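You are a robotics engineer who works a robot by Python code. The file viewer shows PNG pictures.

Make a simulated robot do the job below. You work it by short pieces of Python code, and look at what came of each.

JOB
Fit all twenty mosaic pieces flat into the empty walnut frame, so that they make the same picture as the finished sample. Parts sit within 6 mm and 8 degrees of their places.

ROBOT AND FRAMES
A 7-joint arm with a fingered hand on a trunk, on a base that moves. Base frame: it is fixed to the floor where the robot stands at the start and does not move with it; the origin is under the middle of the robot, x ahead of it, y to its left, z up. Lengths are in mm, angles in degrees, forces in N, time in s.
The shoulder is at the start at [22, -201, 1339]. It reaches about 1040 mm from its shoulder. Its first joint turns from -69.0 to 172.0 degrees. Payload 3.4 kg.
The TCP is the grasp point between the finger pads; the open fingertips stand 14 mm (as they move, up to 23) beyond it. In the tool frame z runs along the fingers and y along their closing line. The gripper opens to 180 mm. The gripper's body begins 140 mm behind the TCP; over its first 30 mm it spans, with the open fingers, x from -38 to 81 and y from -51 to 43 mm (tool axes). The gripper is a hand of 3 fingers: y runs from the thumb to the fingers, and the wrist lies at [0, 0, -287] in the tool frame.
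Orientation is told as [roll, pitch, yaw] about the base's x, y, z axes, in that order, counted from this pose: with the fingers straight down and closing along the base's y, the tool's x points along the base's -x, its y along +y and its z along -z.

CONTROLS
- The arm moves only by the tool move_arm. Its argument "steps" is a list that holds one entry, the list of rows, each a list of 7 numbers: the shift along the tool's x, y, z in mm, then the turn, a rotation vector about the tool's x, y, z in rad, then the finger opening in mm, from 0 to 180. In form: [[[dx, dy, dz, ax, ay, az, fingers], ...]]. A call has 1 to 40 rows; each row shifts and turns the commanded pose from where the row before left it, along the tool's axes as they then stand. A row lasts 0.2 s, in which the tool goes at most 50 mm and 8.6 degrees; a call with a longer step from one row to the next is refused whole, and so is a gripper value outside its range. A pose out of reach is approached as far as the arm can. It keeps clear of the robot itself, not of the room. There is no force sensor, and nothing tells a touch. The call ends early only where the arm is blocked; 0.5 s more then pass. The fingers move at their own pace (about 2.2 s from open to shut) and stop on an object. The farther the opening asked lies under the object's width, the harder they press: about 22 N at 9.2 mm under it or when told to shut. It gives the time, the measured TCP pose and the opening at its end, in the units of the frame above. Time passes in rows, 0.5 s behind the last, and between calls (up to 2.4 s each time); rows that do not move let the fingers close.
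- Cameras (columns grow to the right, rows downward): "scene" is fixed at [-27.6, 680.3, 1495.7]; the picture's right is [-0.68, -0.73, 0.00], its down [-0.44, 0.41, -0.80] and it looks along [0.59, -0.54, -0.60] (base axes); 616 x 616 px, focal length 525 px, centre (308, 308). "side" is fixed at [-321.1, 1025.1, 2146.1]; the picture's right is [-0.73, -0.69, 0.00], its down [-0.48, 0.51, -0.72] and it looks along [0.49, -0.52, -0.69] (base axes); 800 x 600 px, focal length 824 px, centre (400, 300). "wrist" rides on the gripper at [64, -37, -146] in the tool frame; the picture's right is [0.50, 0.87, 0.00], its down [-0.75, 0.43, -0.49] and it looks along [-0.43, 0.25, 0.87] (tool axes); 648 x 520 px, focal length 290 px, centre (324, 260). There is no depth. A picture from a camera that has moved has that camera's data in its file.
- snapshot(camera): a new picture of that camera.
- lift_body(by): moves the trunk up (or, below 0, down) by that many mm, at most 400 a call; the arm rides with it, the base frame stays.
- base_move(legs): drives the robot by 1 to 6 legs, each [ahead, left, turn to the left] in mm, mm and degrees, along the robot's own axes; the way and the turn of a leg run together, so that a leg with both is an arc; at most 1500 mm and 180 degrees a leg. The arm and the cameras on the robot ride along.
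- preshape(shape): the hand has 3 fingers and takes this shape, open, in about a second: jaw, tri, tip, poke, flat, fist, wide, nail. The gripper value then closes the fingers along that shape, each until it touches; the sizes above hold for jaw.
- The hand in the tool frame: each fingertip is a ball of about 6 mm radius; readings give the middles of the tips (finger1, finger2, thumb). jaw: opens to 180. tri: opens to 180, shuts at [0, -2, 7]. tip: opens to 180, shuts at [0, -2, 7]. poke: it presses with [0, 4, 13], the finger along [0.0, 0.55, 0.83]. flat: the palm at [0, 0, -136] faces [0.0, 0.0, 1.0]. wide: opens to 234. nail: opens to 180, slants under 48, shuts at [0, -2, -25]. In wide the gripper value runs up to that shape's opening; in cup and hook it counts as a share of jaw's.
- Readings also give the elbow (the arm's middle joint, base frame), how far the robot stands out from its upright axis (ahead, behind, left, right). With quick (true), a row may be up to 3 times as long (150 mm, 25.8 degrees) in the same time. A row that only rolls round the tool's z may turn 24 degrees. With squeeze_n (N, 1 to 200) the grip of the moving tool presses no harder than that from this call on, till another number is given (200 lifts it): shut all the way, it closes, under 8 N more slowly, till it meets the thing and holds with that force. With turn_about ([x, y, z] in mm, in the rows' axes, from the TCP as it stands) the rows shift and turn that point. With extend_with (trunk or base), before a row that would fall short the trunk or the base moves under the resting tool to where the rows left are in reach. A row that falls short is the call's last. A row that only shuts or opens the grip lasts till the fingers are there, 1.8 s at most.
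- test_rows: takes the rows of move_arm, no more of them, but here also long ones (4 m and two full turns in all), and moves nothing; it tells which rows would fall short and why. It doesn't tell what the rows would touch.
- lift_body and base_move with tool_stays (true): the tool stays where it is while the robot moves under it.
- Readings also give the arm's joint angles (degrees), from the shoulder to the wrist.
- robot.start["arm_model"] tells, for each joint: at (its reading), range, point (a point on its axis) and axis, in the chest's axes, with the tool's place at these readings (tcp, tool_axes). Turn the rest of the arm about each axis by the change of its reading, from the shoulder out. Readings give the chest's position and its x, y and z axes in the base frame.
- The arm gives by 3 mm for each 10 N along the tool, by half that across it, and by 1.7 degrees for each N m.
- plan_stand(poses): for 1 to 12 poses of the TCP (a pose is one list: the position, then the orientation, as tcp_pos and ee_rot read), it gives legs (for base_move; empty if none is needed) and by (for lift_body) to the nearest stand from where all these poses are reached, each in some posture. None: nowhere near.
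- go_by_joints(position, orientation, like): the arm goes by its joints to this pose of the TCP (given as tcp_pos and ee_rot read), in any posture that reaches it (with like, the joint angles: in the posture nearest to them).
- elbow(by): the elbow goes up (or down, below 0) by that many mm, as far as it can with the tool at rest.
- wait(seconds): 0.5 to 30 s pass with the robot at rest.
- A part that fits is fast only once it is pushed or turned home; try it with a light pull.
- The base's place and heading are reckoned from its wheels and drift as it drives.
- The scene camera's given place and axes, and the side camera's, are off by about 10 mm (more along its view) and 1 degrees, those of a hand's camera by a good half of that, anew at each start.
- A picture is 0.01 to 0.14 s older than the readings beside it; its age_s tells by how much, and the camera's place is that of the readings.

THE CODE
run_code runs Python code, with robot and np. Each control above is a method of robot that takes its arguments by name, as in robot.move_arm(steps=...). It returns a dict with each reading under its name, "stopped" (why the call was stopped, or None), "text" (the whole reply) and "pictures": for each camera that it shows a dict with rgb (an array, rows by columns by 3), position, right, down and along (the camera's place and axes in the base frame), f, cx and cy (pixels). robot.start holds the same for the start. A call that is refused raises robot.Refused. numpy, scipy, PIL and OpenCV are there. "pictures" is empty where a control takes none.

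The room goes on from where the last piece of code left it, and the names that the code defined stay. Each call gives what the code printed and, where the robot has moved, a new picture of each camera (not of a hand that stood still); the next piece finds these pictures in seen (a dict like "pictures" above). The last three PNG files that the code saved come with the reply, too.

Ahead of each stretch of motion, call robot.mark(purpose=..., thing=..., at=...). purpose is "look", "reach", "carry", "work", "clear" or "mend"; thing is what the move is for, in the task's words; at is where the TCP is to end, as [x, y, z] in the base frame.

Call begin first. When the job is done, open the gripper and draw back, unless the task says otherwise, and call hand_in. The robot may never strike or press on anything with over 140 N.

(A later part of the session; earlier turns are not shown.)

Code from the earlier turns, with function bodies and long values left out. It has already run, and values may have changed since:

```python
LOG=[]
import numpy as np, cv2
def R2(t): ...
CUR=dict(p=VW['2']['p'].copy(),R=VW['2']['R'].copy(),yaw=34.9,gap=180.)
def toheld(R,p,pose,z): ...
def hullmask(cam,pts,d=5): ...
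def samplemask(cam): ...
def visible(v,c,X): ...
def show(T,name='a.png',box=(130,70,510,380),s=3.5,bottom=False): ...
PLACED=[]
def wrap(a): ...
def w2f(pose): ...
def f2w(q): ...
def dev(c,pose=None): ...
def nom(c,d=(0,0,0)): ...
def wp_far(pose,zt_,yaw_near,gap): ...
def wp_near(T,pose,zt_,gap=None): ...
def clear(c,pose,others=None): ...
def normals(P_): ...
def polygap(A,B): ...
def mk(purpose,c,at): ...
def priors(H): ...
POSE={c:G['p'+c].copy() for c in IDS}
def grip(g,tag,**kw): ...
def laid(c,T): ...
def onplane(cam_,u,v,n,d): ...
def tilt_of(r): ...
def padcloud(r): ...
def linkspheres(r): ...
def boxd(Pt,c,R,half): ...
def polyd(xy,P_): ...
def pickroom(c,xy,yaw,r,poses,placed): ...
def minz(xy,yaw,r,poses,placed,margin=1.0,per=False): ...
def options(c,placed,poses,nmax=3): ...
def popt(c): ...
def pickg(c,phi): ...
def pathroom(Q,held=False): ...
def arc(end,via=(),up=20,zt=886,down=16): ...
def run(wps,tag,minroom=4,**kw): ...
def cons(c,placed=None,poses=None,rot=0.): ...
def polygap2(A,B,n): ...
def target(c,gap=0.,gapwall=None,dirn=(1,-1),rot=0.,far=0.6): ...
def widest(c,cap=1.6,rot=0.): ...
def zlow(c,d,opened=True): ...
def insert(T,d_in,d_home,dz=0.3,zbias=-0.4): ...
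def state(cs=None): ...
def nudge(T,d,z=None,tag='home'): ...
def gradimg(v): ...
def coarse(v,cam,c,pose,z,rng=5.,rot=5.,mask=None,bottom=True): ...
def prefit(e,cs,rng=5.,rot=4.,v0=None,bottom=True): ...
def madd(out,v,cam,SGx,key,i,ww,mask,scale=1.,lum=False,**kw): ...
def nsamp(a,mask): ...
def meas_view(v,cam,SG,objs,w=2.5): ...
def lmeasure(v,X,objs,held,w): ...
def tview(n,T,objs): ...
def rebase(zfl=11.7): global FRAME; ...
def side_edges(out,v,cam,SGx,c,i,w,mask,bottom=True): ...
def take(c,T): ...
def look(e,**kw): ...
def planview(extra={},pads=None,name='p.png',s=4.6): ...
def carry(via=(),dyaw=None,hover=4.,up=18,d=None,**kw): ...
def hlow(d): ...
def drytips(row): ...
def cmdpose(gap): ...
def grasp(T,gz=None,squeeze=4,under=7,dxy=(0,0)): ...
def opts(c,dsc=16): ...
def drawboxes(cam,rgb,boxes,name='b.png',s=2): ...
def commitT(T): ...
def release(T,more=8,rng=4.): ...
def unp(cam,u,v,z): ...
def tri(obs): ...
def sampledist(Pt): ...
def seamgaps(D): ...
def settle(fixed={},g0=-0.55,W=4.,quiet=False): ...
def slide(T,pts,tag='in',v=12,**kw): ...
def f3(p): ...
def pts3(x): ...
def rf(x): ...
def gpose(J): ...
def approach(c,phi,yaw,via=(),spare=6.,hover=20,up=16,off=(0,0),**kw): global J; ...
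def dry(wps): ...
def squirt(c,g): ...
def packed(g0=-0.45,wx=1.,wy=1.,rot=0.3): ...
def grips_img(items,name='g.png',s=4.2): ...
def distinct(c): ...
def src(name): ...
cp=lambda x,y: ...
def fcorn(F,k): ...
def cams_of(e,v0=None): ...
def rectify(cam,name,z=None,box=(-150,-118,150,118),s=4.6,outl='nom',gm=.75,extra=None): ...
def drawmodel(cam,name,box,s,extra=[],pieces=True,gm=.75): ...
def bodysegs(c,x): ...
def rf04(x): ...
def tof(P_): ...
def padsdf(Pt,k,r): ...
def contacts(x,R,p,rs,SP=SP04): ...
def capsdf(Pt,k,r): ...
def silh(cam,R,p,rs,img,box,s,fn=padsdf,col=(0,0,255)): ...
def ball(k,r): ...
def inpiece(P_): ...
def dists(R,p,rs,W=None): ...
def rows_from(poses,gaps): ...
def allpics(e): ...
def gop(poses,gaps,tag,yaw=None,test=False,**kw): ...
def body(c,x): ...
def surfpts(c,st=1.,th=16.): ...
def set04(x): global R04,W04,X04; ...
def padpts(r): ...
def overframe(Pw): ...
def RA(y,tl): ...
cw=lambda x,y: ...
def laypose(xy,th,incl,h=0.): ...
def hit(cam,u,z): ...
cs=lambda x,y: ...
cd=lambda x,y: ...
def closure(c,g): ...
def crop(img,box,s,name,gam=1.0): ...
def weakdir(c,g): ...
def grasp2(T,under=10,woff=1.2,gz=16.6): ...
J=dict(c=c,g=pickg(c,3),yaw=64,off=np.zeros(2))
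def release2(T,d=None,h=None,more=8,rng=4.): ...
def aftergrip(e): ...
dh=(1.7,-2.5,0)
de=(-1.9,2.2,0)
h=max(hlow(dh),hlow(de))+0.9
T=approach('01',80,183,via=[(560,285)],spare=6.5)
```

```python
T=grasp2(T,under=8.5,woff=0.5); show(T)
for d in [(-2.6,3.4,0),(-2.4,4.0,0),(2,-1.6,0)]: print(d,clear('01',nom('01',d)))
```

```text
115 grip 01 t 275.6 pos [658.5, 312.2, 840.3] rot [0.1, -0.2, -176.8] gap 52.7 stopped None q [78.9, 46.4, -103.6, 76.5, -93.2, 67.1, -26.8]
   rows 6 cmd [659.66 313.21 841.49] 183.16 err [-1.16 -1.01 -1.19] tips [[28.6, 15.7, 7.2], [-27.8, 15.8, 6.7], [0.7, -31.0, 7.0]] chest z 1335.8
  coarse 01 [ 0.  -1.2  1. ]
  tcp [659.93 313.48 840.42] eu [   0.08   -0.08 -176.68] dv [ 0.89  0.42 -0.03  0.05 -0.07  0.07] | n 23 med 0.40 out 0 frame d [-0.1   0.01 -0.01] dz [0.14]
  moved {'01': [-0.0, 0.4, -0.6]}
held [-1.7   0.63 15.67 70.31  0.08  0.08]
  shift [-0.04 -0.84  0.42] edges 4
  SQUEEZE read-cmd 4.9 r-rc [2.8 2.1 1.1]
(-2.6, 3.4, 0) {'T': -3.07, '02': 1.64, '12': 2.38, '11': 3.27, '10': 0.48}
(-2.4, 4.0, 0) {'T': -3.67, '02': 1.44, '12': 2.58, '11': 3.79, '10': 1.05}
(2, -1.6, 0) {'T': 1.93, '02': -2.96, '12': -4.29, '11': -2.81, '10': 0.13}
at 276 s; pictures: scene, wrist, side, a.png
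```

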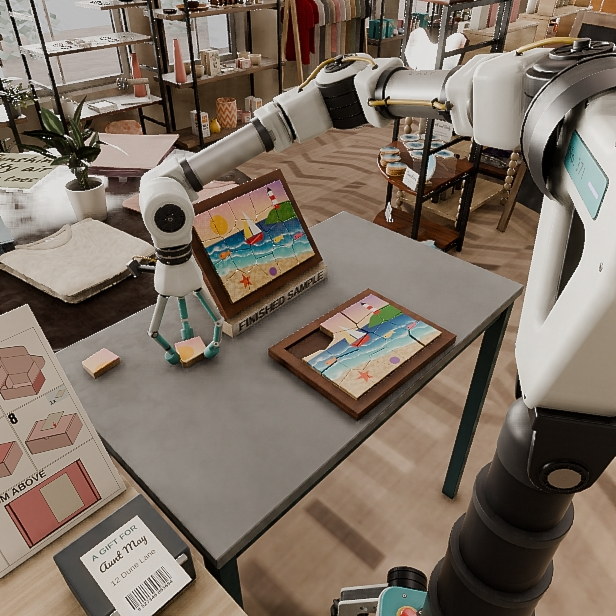

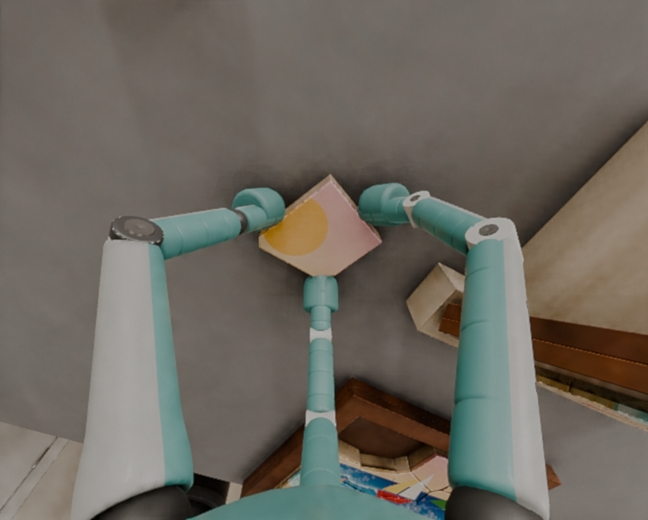

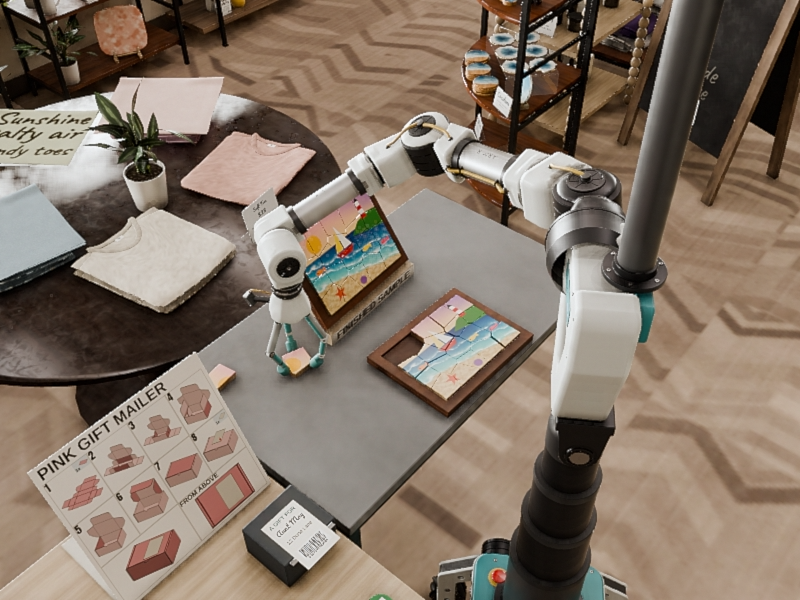

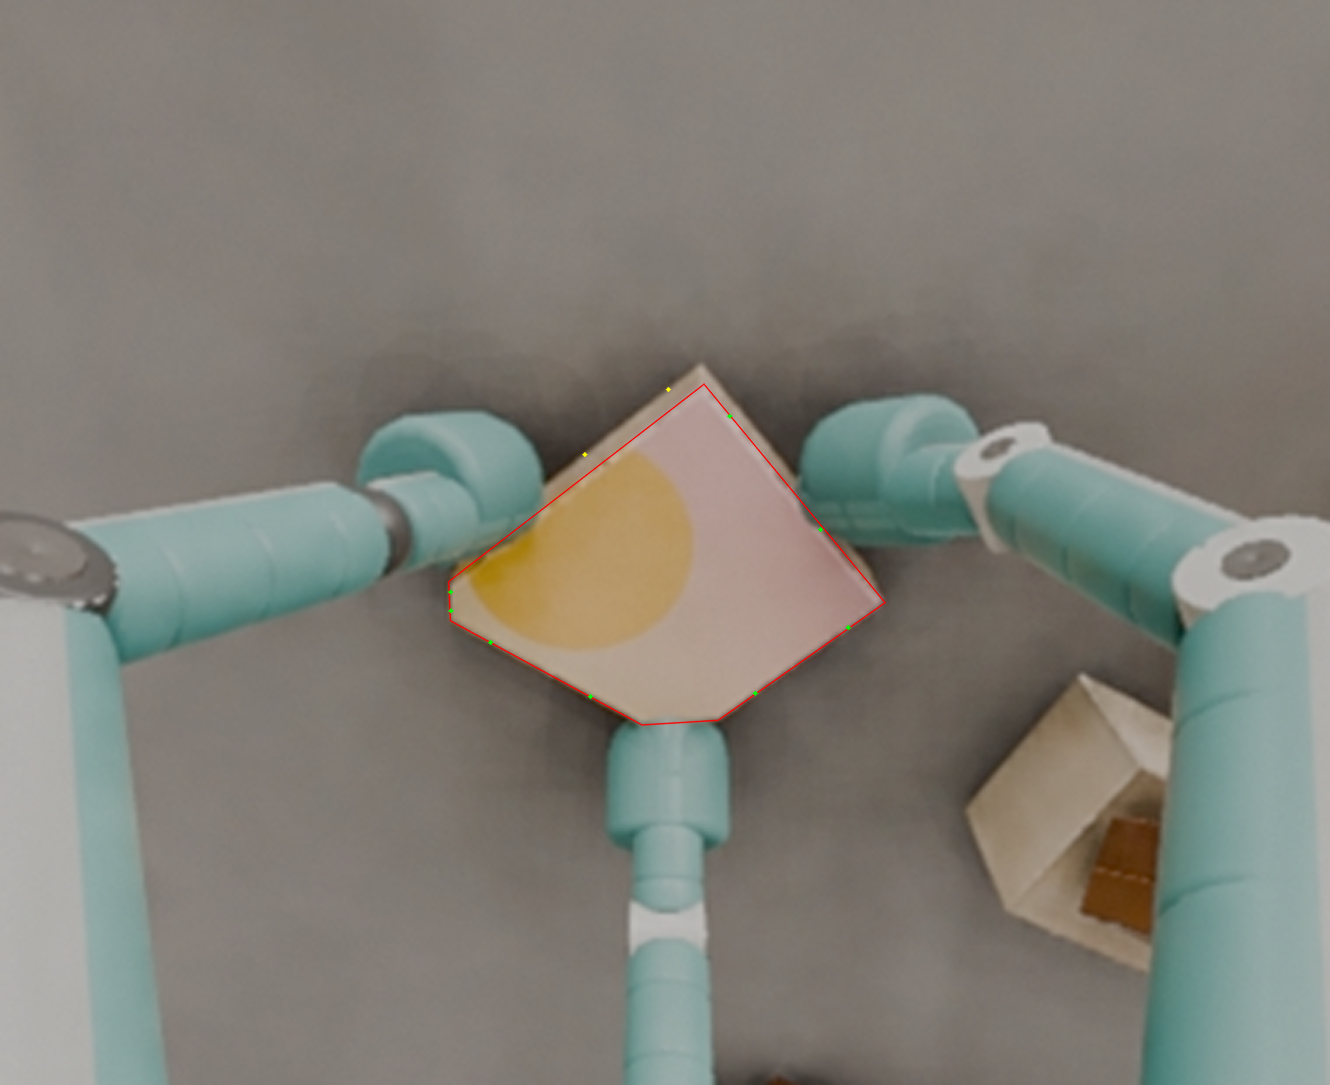

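```python
T=carry(d=(-2.5,4.8,0),via=[(565,280)],hover=22)
if T: show(T);print(LOG[-1]['finger_gap']-CUR['gap'])
```

```text
entry (-2.5, 4.8, 0) {'T': -4.47, '02': 1.54, '12': 3.14, '11': 4.59, '10': 1.56} home None
116 hover 01 t 278.3 pos [508.5, 121.6, 888.9] rot [0.1, -0.2, -160.2] gap 52.3 stopped None q [83.1, 80.5, -108.7, 120.1, -104.9, 68.8, -32.3]
   rows 10 cmd [508.82 121.4  888.06] 199.95 err [-0.32  0.2   0.84] tips [[28.6, 15.7, 7.2], [-27.8, 15.8, 6.7], [0.7, -31.0, 7.0]] chest z 1338.0
  tcp [508.38 121.45 888.05] eu [   0.07   -0.15 -160.2 ] dv [-0.32 -0.39 -0.47 -0.03 -0.04  0.05] | n 55 med 0.27 out 0 frame d [ 0.27  0.09 -0.  ] dz [0.46]
  held [-1.78  0.37 15.84 70.48  0.06 -0.14] +- [0.24 0.21 0.28 0.36 0.54 0.54] change [-0.08 -0.26  0.17  0.17 -0.02 -0.22] edges 4 
   world [506.8  120.47 -89.72] top 872.21 lean [0.27 0.1 ]
  moved {}
  dev [-2.66  3.89  0.03] gaps {'T': -3.57, '02': 1.87, '12': 3.0, '11': 4.13, '10': 0.96} bottom over floor 35.8
4.548224888599947
at 278 s; pictures: scene, wrist, side, a.png
```

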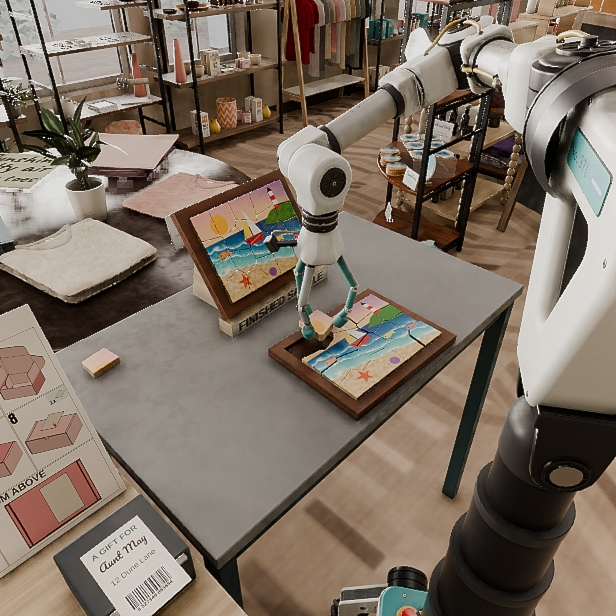

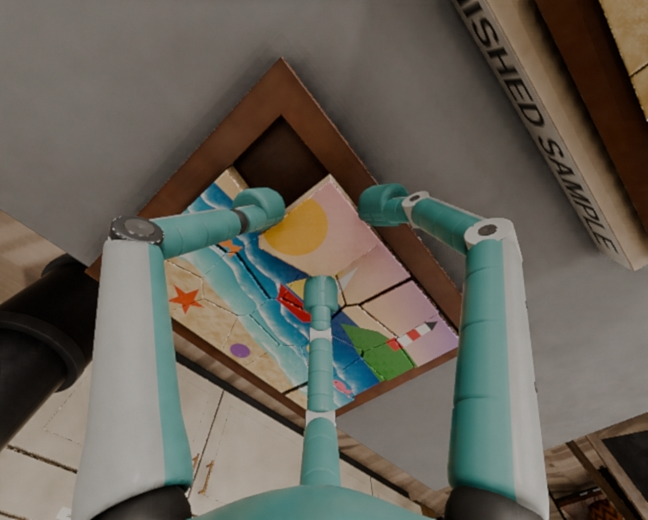

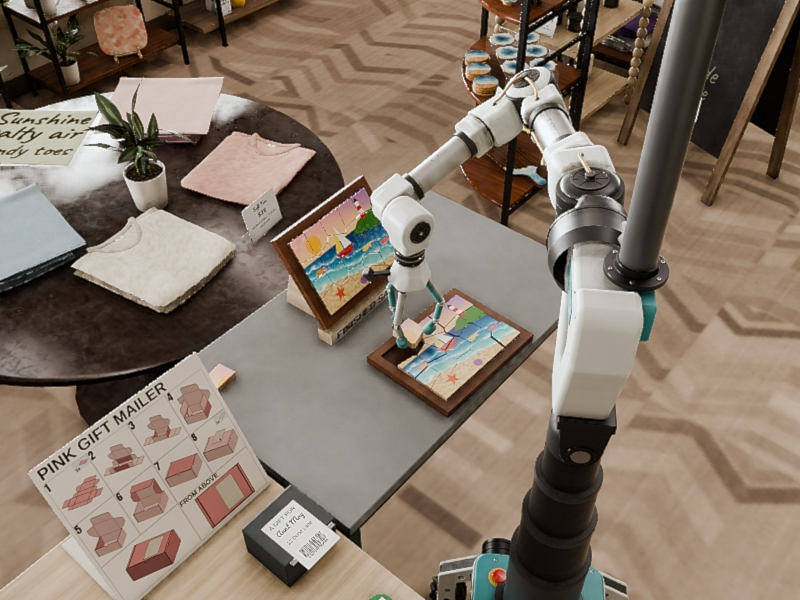

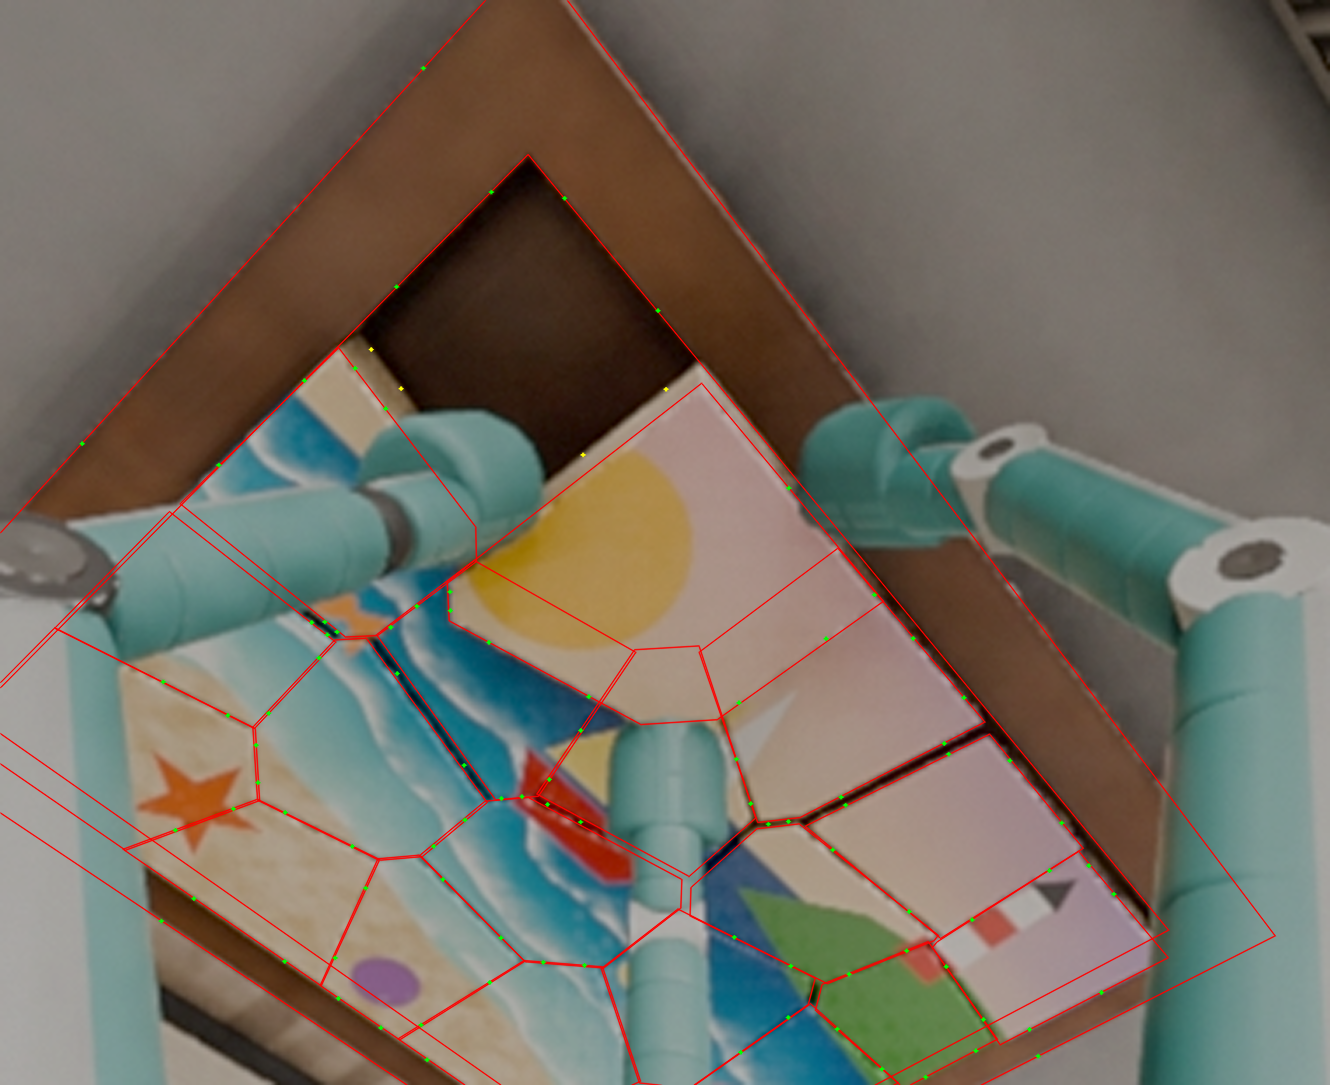

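```python
def whatif(fixed):
    bk={c:POSE[c].copy() for c in PLACED};settle(fixed,quiet=True,W=8.);D={c:dev(c) for c in PLACED};g,k=seamgaps({**D,**fixed})
    print(fixed,'worst',round(g.min(),2),k[g.argmin()],{c:np.round(D[c],1).tolist() for c in PLACED if np.abs(POSE[c]-bk[c]).max()>.3})
    for c in bk: POSE[c]=bk[c]
for d in [(1.0,-1.6,0),(1.6,-1.6,0),(2.2,-1.8,0),(2.6,-2.2,0)]: whatif({'01':np.array(d)})
whatif({'01':np.array((1.6,-1.6,0)),'00':np.array((2.0,-2.0,0))})
```

```text
{'01': array([ 1. , -1.6,  0. ])} worst -0.59 ('01', '12') {'12': [-0.2, -1.3, -0.1], '11': [-1.1, -1.1, -0.0], '02': [-0.1, -1.0, -0.0]}
{'01': array([ 1.6, -1.6,  0. ])} worst -0.59 ('01', '12') {'22': [-2.8, -1.6, 0.0], '12': [0.2, -1.6, -0.1], '11': [-1.2, -1.2, -0.0], '02': [0.5, -1.0, -0.0]}
{'01': array([ 2.2, -1.8,  0. ])} worst -0.6 ('01', '12') {'33': [-3.6, -1.0, 0.0], '22': [-2.7, -1.7, 0.0], '12': [0.7, -1.9, -0.1], '11': [-1.3, -1.7, -0.0], '02': [1.1, -1.0, -0.0]}
{'01': array([ 2.6, -2.2,  0. ])} worst -0.6 ('01', '12') {'33': [-3.3, -1.0, -0.0], '22': [-2.6, -2.0, 0.0], '12': [1.3, -2.1, -0.1], '11': [-1.4, -2.2, -0.0], '02': [1.5, -1.0, -0.0]}
{'01': array([ 1.6, -1.6,  0. ]), '00': array([ 2., -2.,  0.])} worst -0.59 ('01', '12') {'22': [-2.8, -1.6, 0.0], '12': [0.2, -1.6, -0.1], '11': [-1.2, -1.2, -0.0], '10': [-0.4, -0.5, 0.0], '02': [0.5, -1.0, -0.0]}
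at 278 s; pictures: none, as the robot has not moved
```

```python
dh=(1.9,-2.1,0);de=(-2.5,4.7,0);h=max(hlow(dh),hlow(de))+0.7;print(h,clear('01',nom('01',de)))
T=slide(T,[(de,25),(de,17),(de,12),(de,h),((-1.7,3.3,0),h),((-0.6,1.3,0),h),((0.6,-0.6,0),h),(dh,h)],v=14);show(T);state(['02','03','13','12','11','10','22']);print(LOG[-1]['finger_gap']-CUR['gap'])
```

```text
10.161930915985703 {'T': -4.37, '02': 1.7, '12': 3.36, '11': 4.88, '10': 1.65}
117 in 01 t 280.8 pos [504.8, 116.9, 861.3] rot [0.1, -0.2, -160.2] gap 52.6 stopped None q [80.1, 79.7, -109.7, 119.1, -107.4, 65.6, -31.3]
   rows 10 tips [[27.8, 14.9, 6.8], [-28.1, 15.5, 7.1], [-0.3, -32.3, 7.3]]
  settled {'12': [2.0, -1.5, 0.2], '11': [0.1, -1.3, 0.6], '02': [1.2, 0.0, 0.0]}
  tcp [503.39 117.17 862.19] eu [   0.09   -0.09 -160.2 ] dv [-0.57  0.17 -0.05  0.   -0.07  0.07] | n 56 med 0.30 out 0 frame d [ 0.09 -0.03 -0.03] dz [0.18]
  held [-1.77 -0.05 15.81 70.91  0.39  0.44] +- [0.23 0.16 0.28 0.29 0.49 0.52] change [-0.07 -0.38  0.14  0.43  0.33  0.47] edges 5 
   world [501.69 116.59 -89.29] top 846.38 lean [-0.23 -0.4 ]
  moved {'02': [-0.3, 0.0, -0.4], '12': [-0.1, 0.4, -0.1]}
  dev [ 1.15 -1.36  0.48] gaps {'T': 1.47, '02': -0.79, '12': -1.03, '11': -0.65, '10': -0.07} bottom over floor 9.9
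  settled {'12': [0.4, -0.3, 0.1]}
   02 dev [ 0.05 -1.47  0.29] {'T': 1.66, '03': 1.99, '13': 0.53, '12': 0.82}
   03 dev [ 1.67 -2.22 -0.33] {'T': 2.43, '04': -0.16, '13': -0.54, '02': 1.99}
   13 dev [-0.07 -1.69  0.46] {'02': 0.53, '03': -0.54, '04': 0.97, '14': -0.32, '23': -0.13, '22': 2.32, '12': 0.82}
   12 dev [-0.43 -1.7  -0.05] {'02': 0.82, '13': 0.82, '22': -0.42, '11': 0.8}
   11 dev [-1.17 -0.96  0.47] {'12': 0.8, '22': -0.58, '21': 0.7, '10': -0.54}
   10 dev [-0.19  0.82 -0.39] {'11': -0.54, '21': 0.36, '20': 2.83, 'L': 0.1}
   22 dev [-2.94 -1.54  0.41] {'12': -0.42, '13': 2.32, '23': -0.56, '33': -0.53, '32': -0.13, '21': -0.55, '11': -0.58}
4.848224888599951
at 281 s; pictures: scene, wrist, side, a.png
```

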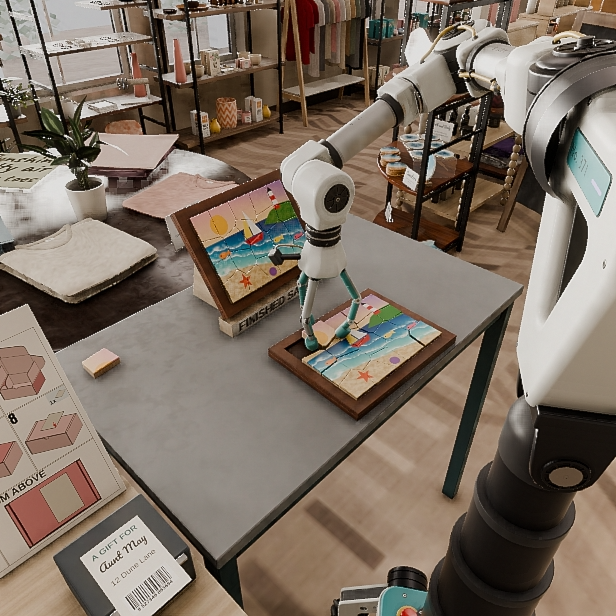

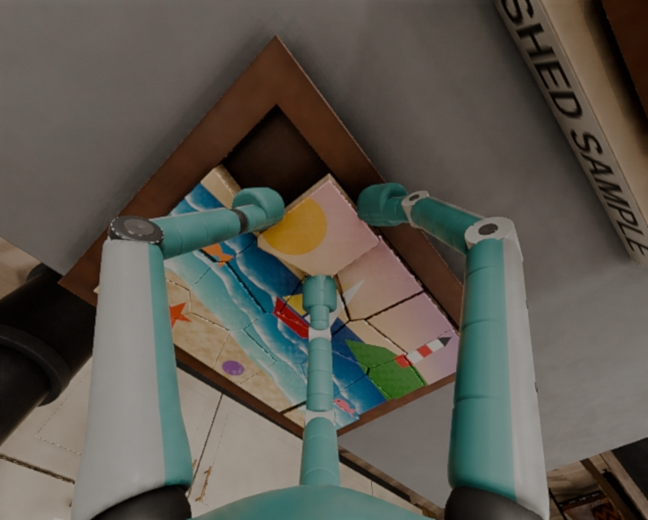

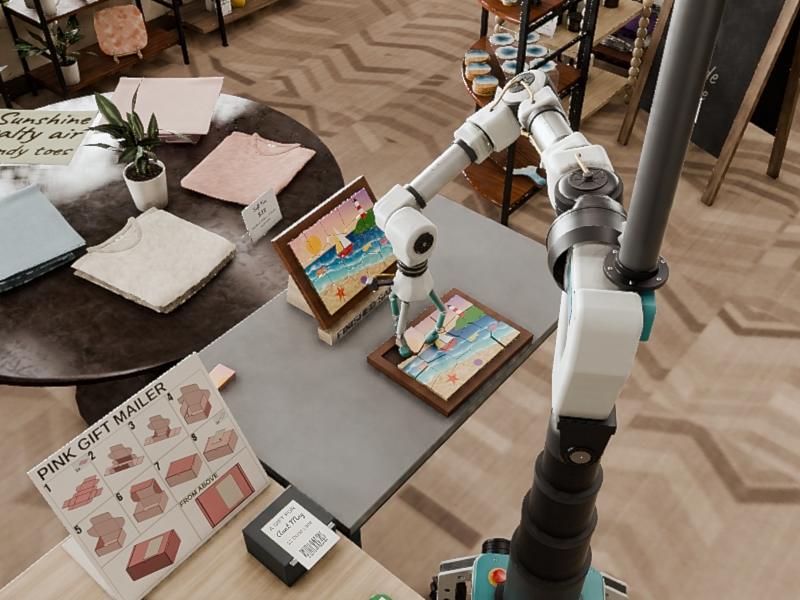

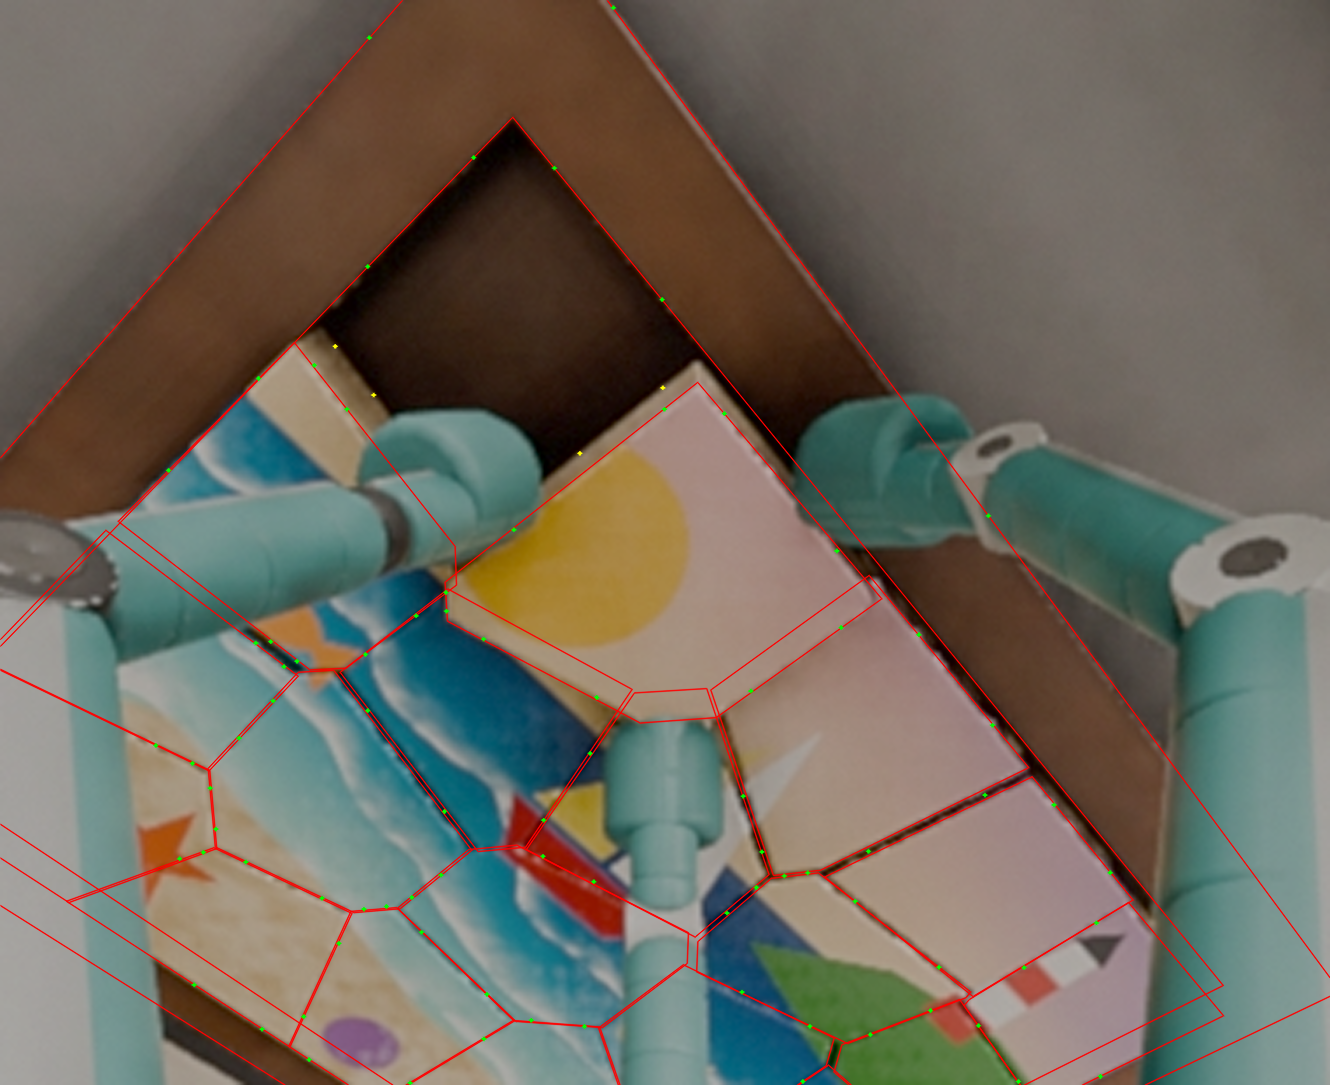

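```python
T=release(T,more=7);settle();show(T);state(['01','02','03','12','11','10','20']);print([(n,np.round(a,2),round(b,2)) for n,a,b in cons('00')]);opts('00',22)
```

```text
118 open 01 t 281.8 pos [503.0, 115.5, 862.3] rot [0.0, -0.3, -160.3] gap 57.8 stopped None q [80.0, 79.7, -109.7, 119.1, -107.4, 65.6, -31.4]
   tips [[30.7, 16.0, 7.5], [-30.6, 17.1, 6.8], [0.3, -35.0, 7.4]]
  coarse 01 [-0.4  1.2 -1. ]
  tcp [502.65 116.02 862.02] eu [   0.09   -0.16 -160.24] dv [ 0.28  0.35 -0.17 -0.02 -0.12  0.06] | n 56 med 0.27 out 0 frame d [-0.01 -0.03  0.01] dz [0.22]
  moved {'01': [0.3, -0.8, 0.4]}
   01 dev [ 0.71 -1.41 -0.08] {'T': 1.71, '02': -0.12, '12': -0.41, '11': -0.66, '10': -0.47}
  settled {}
   01 dev [ 0.7  -1.38 -0.03] {'T': 1.69, '02': -0.09, '12': -0.38, '11': -0.55, '10': -0.43}
   02 dev [ 0.08 -1.46  0.  ] {'T': 1.79, '03': 2.08, '13': 0.51, '12': 1.1, '01': -0.09}
   03 dev [ 1.67 -2.24 -0.33] {'T': 2.45, '04': -0.17, '13': -0.54, '02': 2.08}
   12 dev [-0.72 -1.73 -0.03] {'01': -0.38, '02': 1.1, '13': 1.08, '22': -0.4, '11': 0.6}
   11 dev [-1.18 -0.88  0.27] {'01': -0.55, '12': 0.6, '22': -0.56, '21': 0.87, '10': -0.54}
   10 dev [-0.19  0.89 -0.53] {'01': -0.43, '11': -0.54, '21': 0.42, '20': 2.75, 'L': 0.04}
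   20 dev [-0.82 -1.51  0.08] {'10': 2.75, '21': -0.49, '30': -0.2, 'L': -0.38}
[('T', array([0., 1.]), np.float64(0.33)), ('01', array([ 1.  , -0.04]), np.float64(1.3)), ('10', array([-0.14, -0.99]), np.float64(-0.56)), ('L', array([-1.,  0.]), np.float64(0.46))]
phi  89 r 31.8 mg 9.0 off [ 1. 29. 29.] sc 33 drop [2.5 9.1 2.5] | 10->89 (thumb 83) room 77 sample; 130->209 (thumb 203) room 77 sample; 250->329 (thumb 323) room 64 sample; 
phi  29 r 32.6 mg 10.0 off [31. 31.  7.] sc 37 drop [2.5 9.1 9.1] | 70->149 (thumb 143) room 72 sample; 190->269 (thumb 263) room 72 sample; 310->389 (thumb 23) room 50 sample; 
phi  85 r 31.9 mg 11.0 off [ 5. 25. 33.] sc 37 drop [2.5 9.1 2.5] | 6->85 (thumb 79) room 73 sample; 126->205 (thumb 199) room 73 sample; 246->325 (thumb 319) room 69 sample; 
phi  93 r 31.9 mg 7.0 off [ 3. 33. 25.] sc 41 drop [2.5 9.1 3.1] | 14->93 (thumb 87) room 81 sample; 134->213 (thumb 207) room 81 sample; 254->333 (thumb 327) room 60 sample; 
phi  33 r 32.7 mg 9.2 off [35. 27. 11.] sc 41 drop [2.5 9.1 9.1] | 74->153 (thumb 147) room 68 sample; 194->273 (thumb 267) room 68 sample; 314->393 (thumb 27) room 55 sample; 
phi  25 r 32.7 mg 7.5 off [27. 35.  3.] sc 42 drop [2.5 9.1 9.1] | 66->145 (thumb 139) room 76 sample; 186->265 (thumb 259) room 76 sample; 306->385 (thumb 19) room 47 sample; 
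phi  81 r 32.1 mg 10.6 off [ 9. 21. 37.] sc 43 drop [2.5 9.1 2.5] | 2->81 (thumb 75) room 69 sample; 122->201 (thumb 195) room 69 sample; 242->321 (thumb 315) room 69 sample; 
phi  37 r 32.9 mg 7.6 off [39. 23. 15.] sc 47 drop [2.5 9.1 9.1] | 78->157 (thumb 151) room 64 sample; 198->277 (thumb 271) room 64 sample; 318->397 (thumb 31) room 60 sample; 
phi  77 r 32.5 mg 8.7 off [13. 17. 41.] sc 48 drop [2.5 2.5 9.1] | 118->197 (thumb 191) room 66 sample; 238->317 (thumb 311) room 66 sample; 358->437 (thumb 71) room 66 sample; 
phi  97 r 32.1 mg 5.0 off [ 7. 37. 21.] sc 52 drop [2.5 9.1 3.8] | 18->97 (thumb 91) room 85 sample; 138->217 (thumb 211) room 85 sample; 258->337 (thumb 331) room 56 sample; 
phi  21 r 32.9 mg 5.1 off [23. 39.  1.] sc 54 drop [2.5 9.1 9.1] | 62->141 (thumb 135) room 80 sample; 182->261 (thumb 255) room 80 sample; 302->381 (thumb 15) room 44 sample;
at 282 s; pictures: scene, wrist, side, a.png
```

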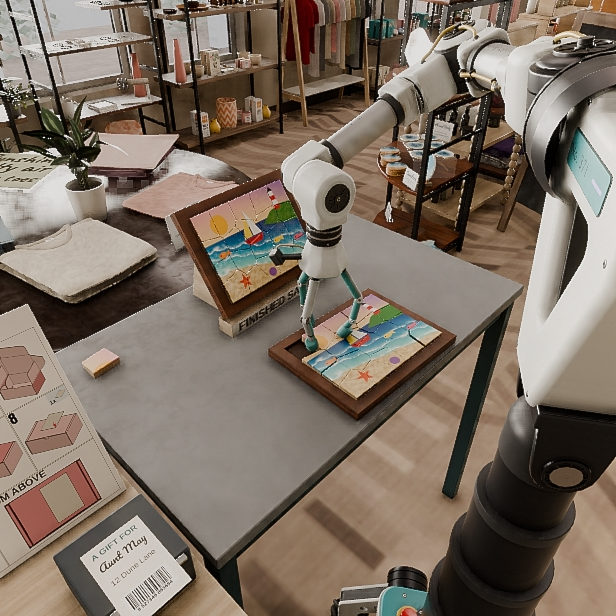

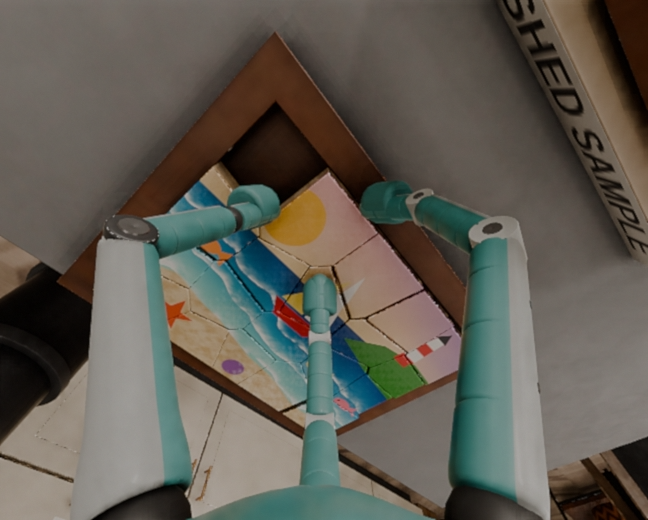

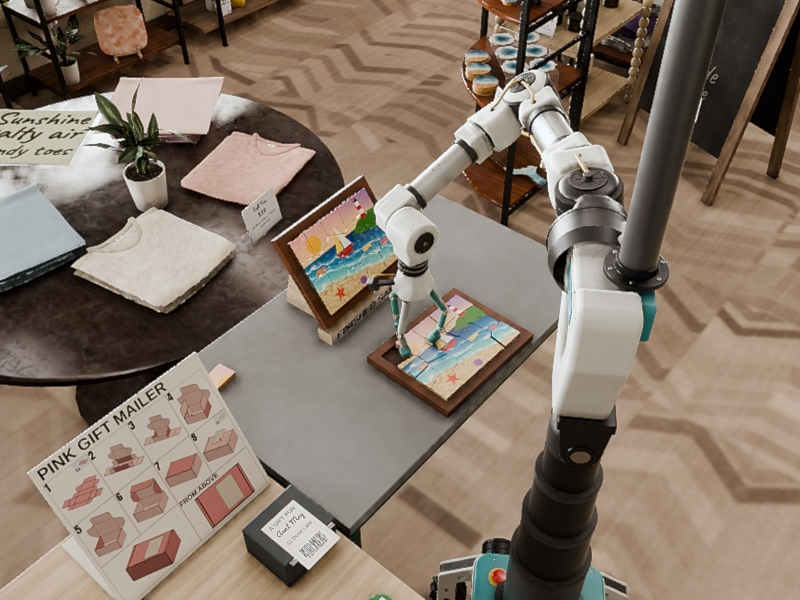

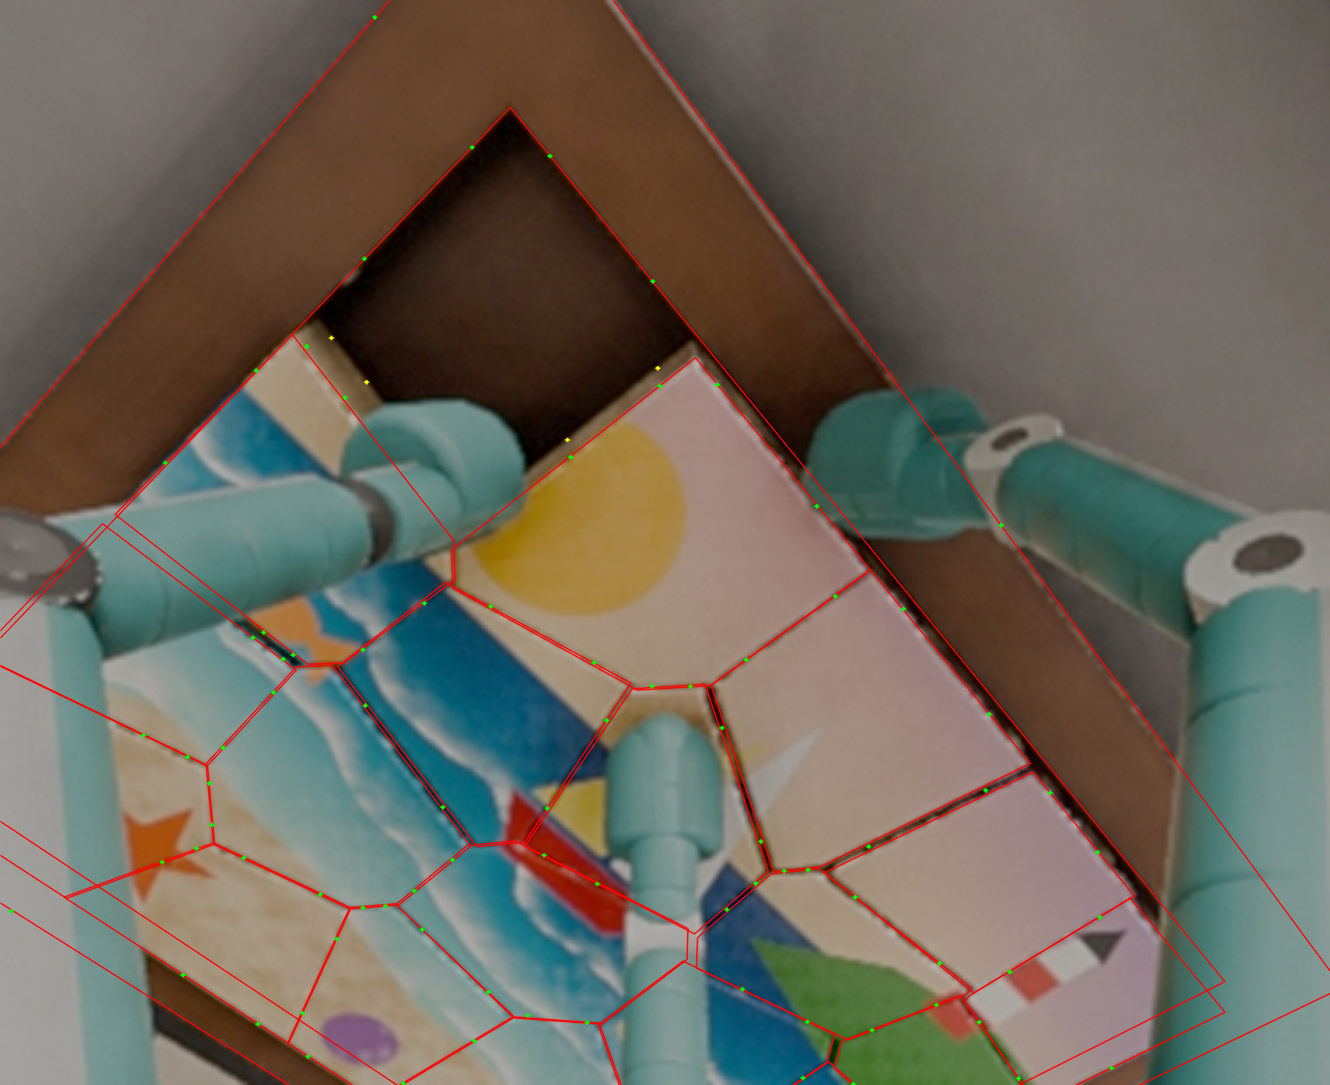

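```python
T=approach('00',89,130,via=[(590,310)],spare=6.5,off=(0,0));
if T: show(T)
```

```text
room (np.float64(76.6320686639231), 'sample') yaw 129.69302846223428 open 64.64182206079252
119 above 00 t 285.0 pos [750.2, 451.9, 860.9] rot [-0.1, 0.0, 129.6] gap 64.6 stopped None q [77.6, 19.1, -97.8, 30.1, -85.9, 73.3, 6.4]
   rows 13 cmd [749.53 452.61 860.96] 129.69 err [ 0.67 -0.71 -0.06] tips [[33.3, 19.0, 6.8], [-32.9, 18.8, 7.4], [-0.1, -37.9, 6.7]] chest z 1336.8
  coarse 00 [0.4 0.8 0. ]
  tcp [750.1  453.13 860.48] eu [ -0.1    0.01 129.67] dv [ 0.07 -0.05 -0.24 -0.02 -0.01  0.04] | n 7 med 0.11 out 0 frame d [-0.01  0.03 -0.  ] dz [0.]
  moved {'00': [0.1, -0.4, -0.2]}
at 285 s; pictures: scene, wrist, side, a.png
```

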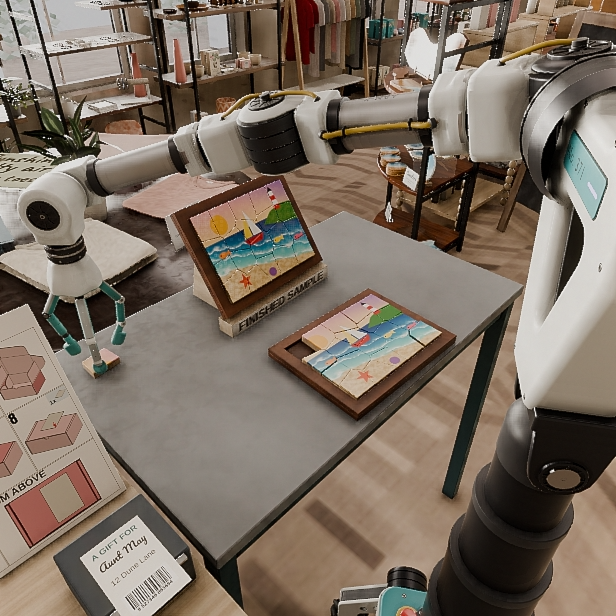

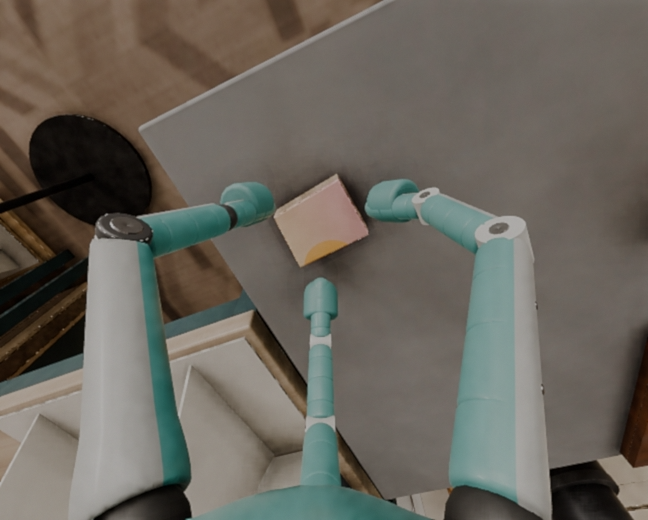

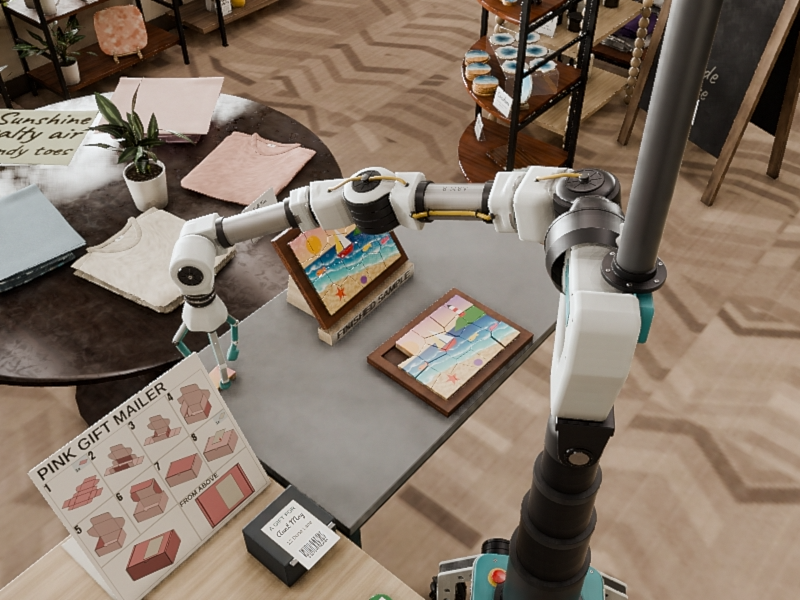

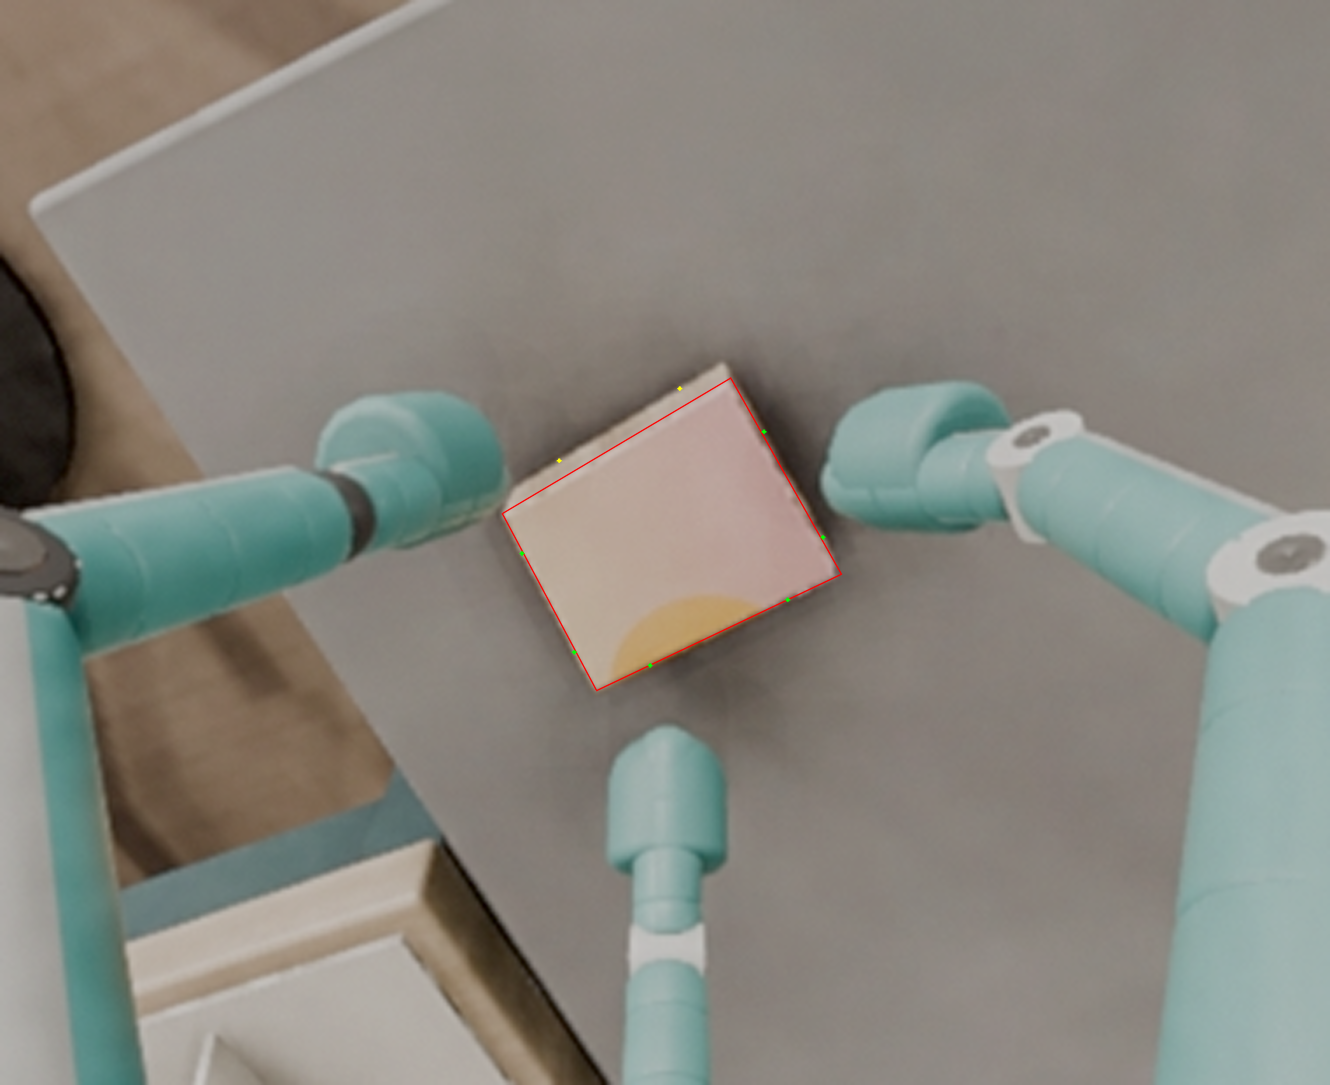

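```python
T=grasp2(T,under=11,woff=2.0); show(T);print(squirt('00',J['g']),R2(-POSE['00'][2])@weakdir('00',J['g']))
```

```text
120 grip 00 t 288.3 pos [749.9, 450.2, 841.3] rot [0.0, -0.2, 129.7] gap 46.1 stopped None q [75.8, 17.8, -97.6, 26.9, -85.7, 72.1, 4.6]
   rows 6 cmd [749.75 450.52 841.49] 129.56 err [ 0.15 -0.32 -0.19] tips [[24.0, 14.1, 7.3], [-26.5, 14.4, 7.4], [0.6, -28.8, 6.9]] chest z 1336.8
  coarse 00 [-0.8  0.8 -1. ]
  tcp [749.75 450.7  840.85] eu [ -0.05  -0.1  129.63] dv [ 0.06  0.29 -0.03  0.03 -0.06 -0.03] | n 5 med 0.23 out 0 frame d [ 0.   -0.03  0.  ] dz [0.]
  moved {'00': [-0.2, -0.0, 0.9]}
held [-5.66  0.14 16.1  60.79 -0.05  0.1 ]
  shift [-1.01  0.76 -0.13] edges 3
  SQUEEZE read-cmd 5.5 r-rc [1.5 3.8 2.5]
[ 0.   -0.96] [0.02 1.  ]
at 288 s; pictures: scene, wrist, side, a.png
```

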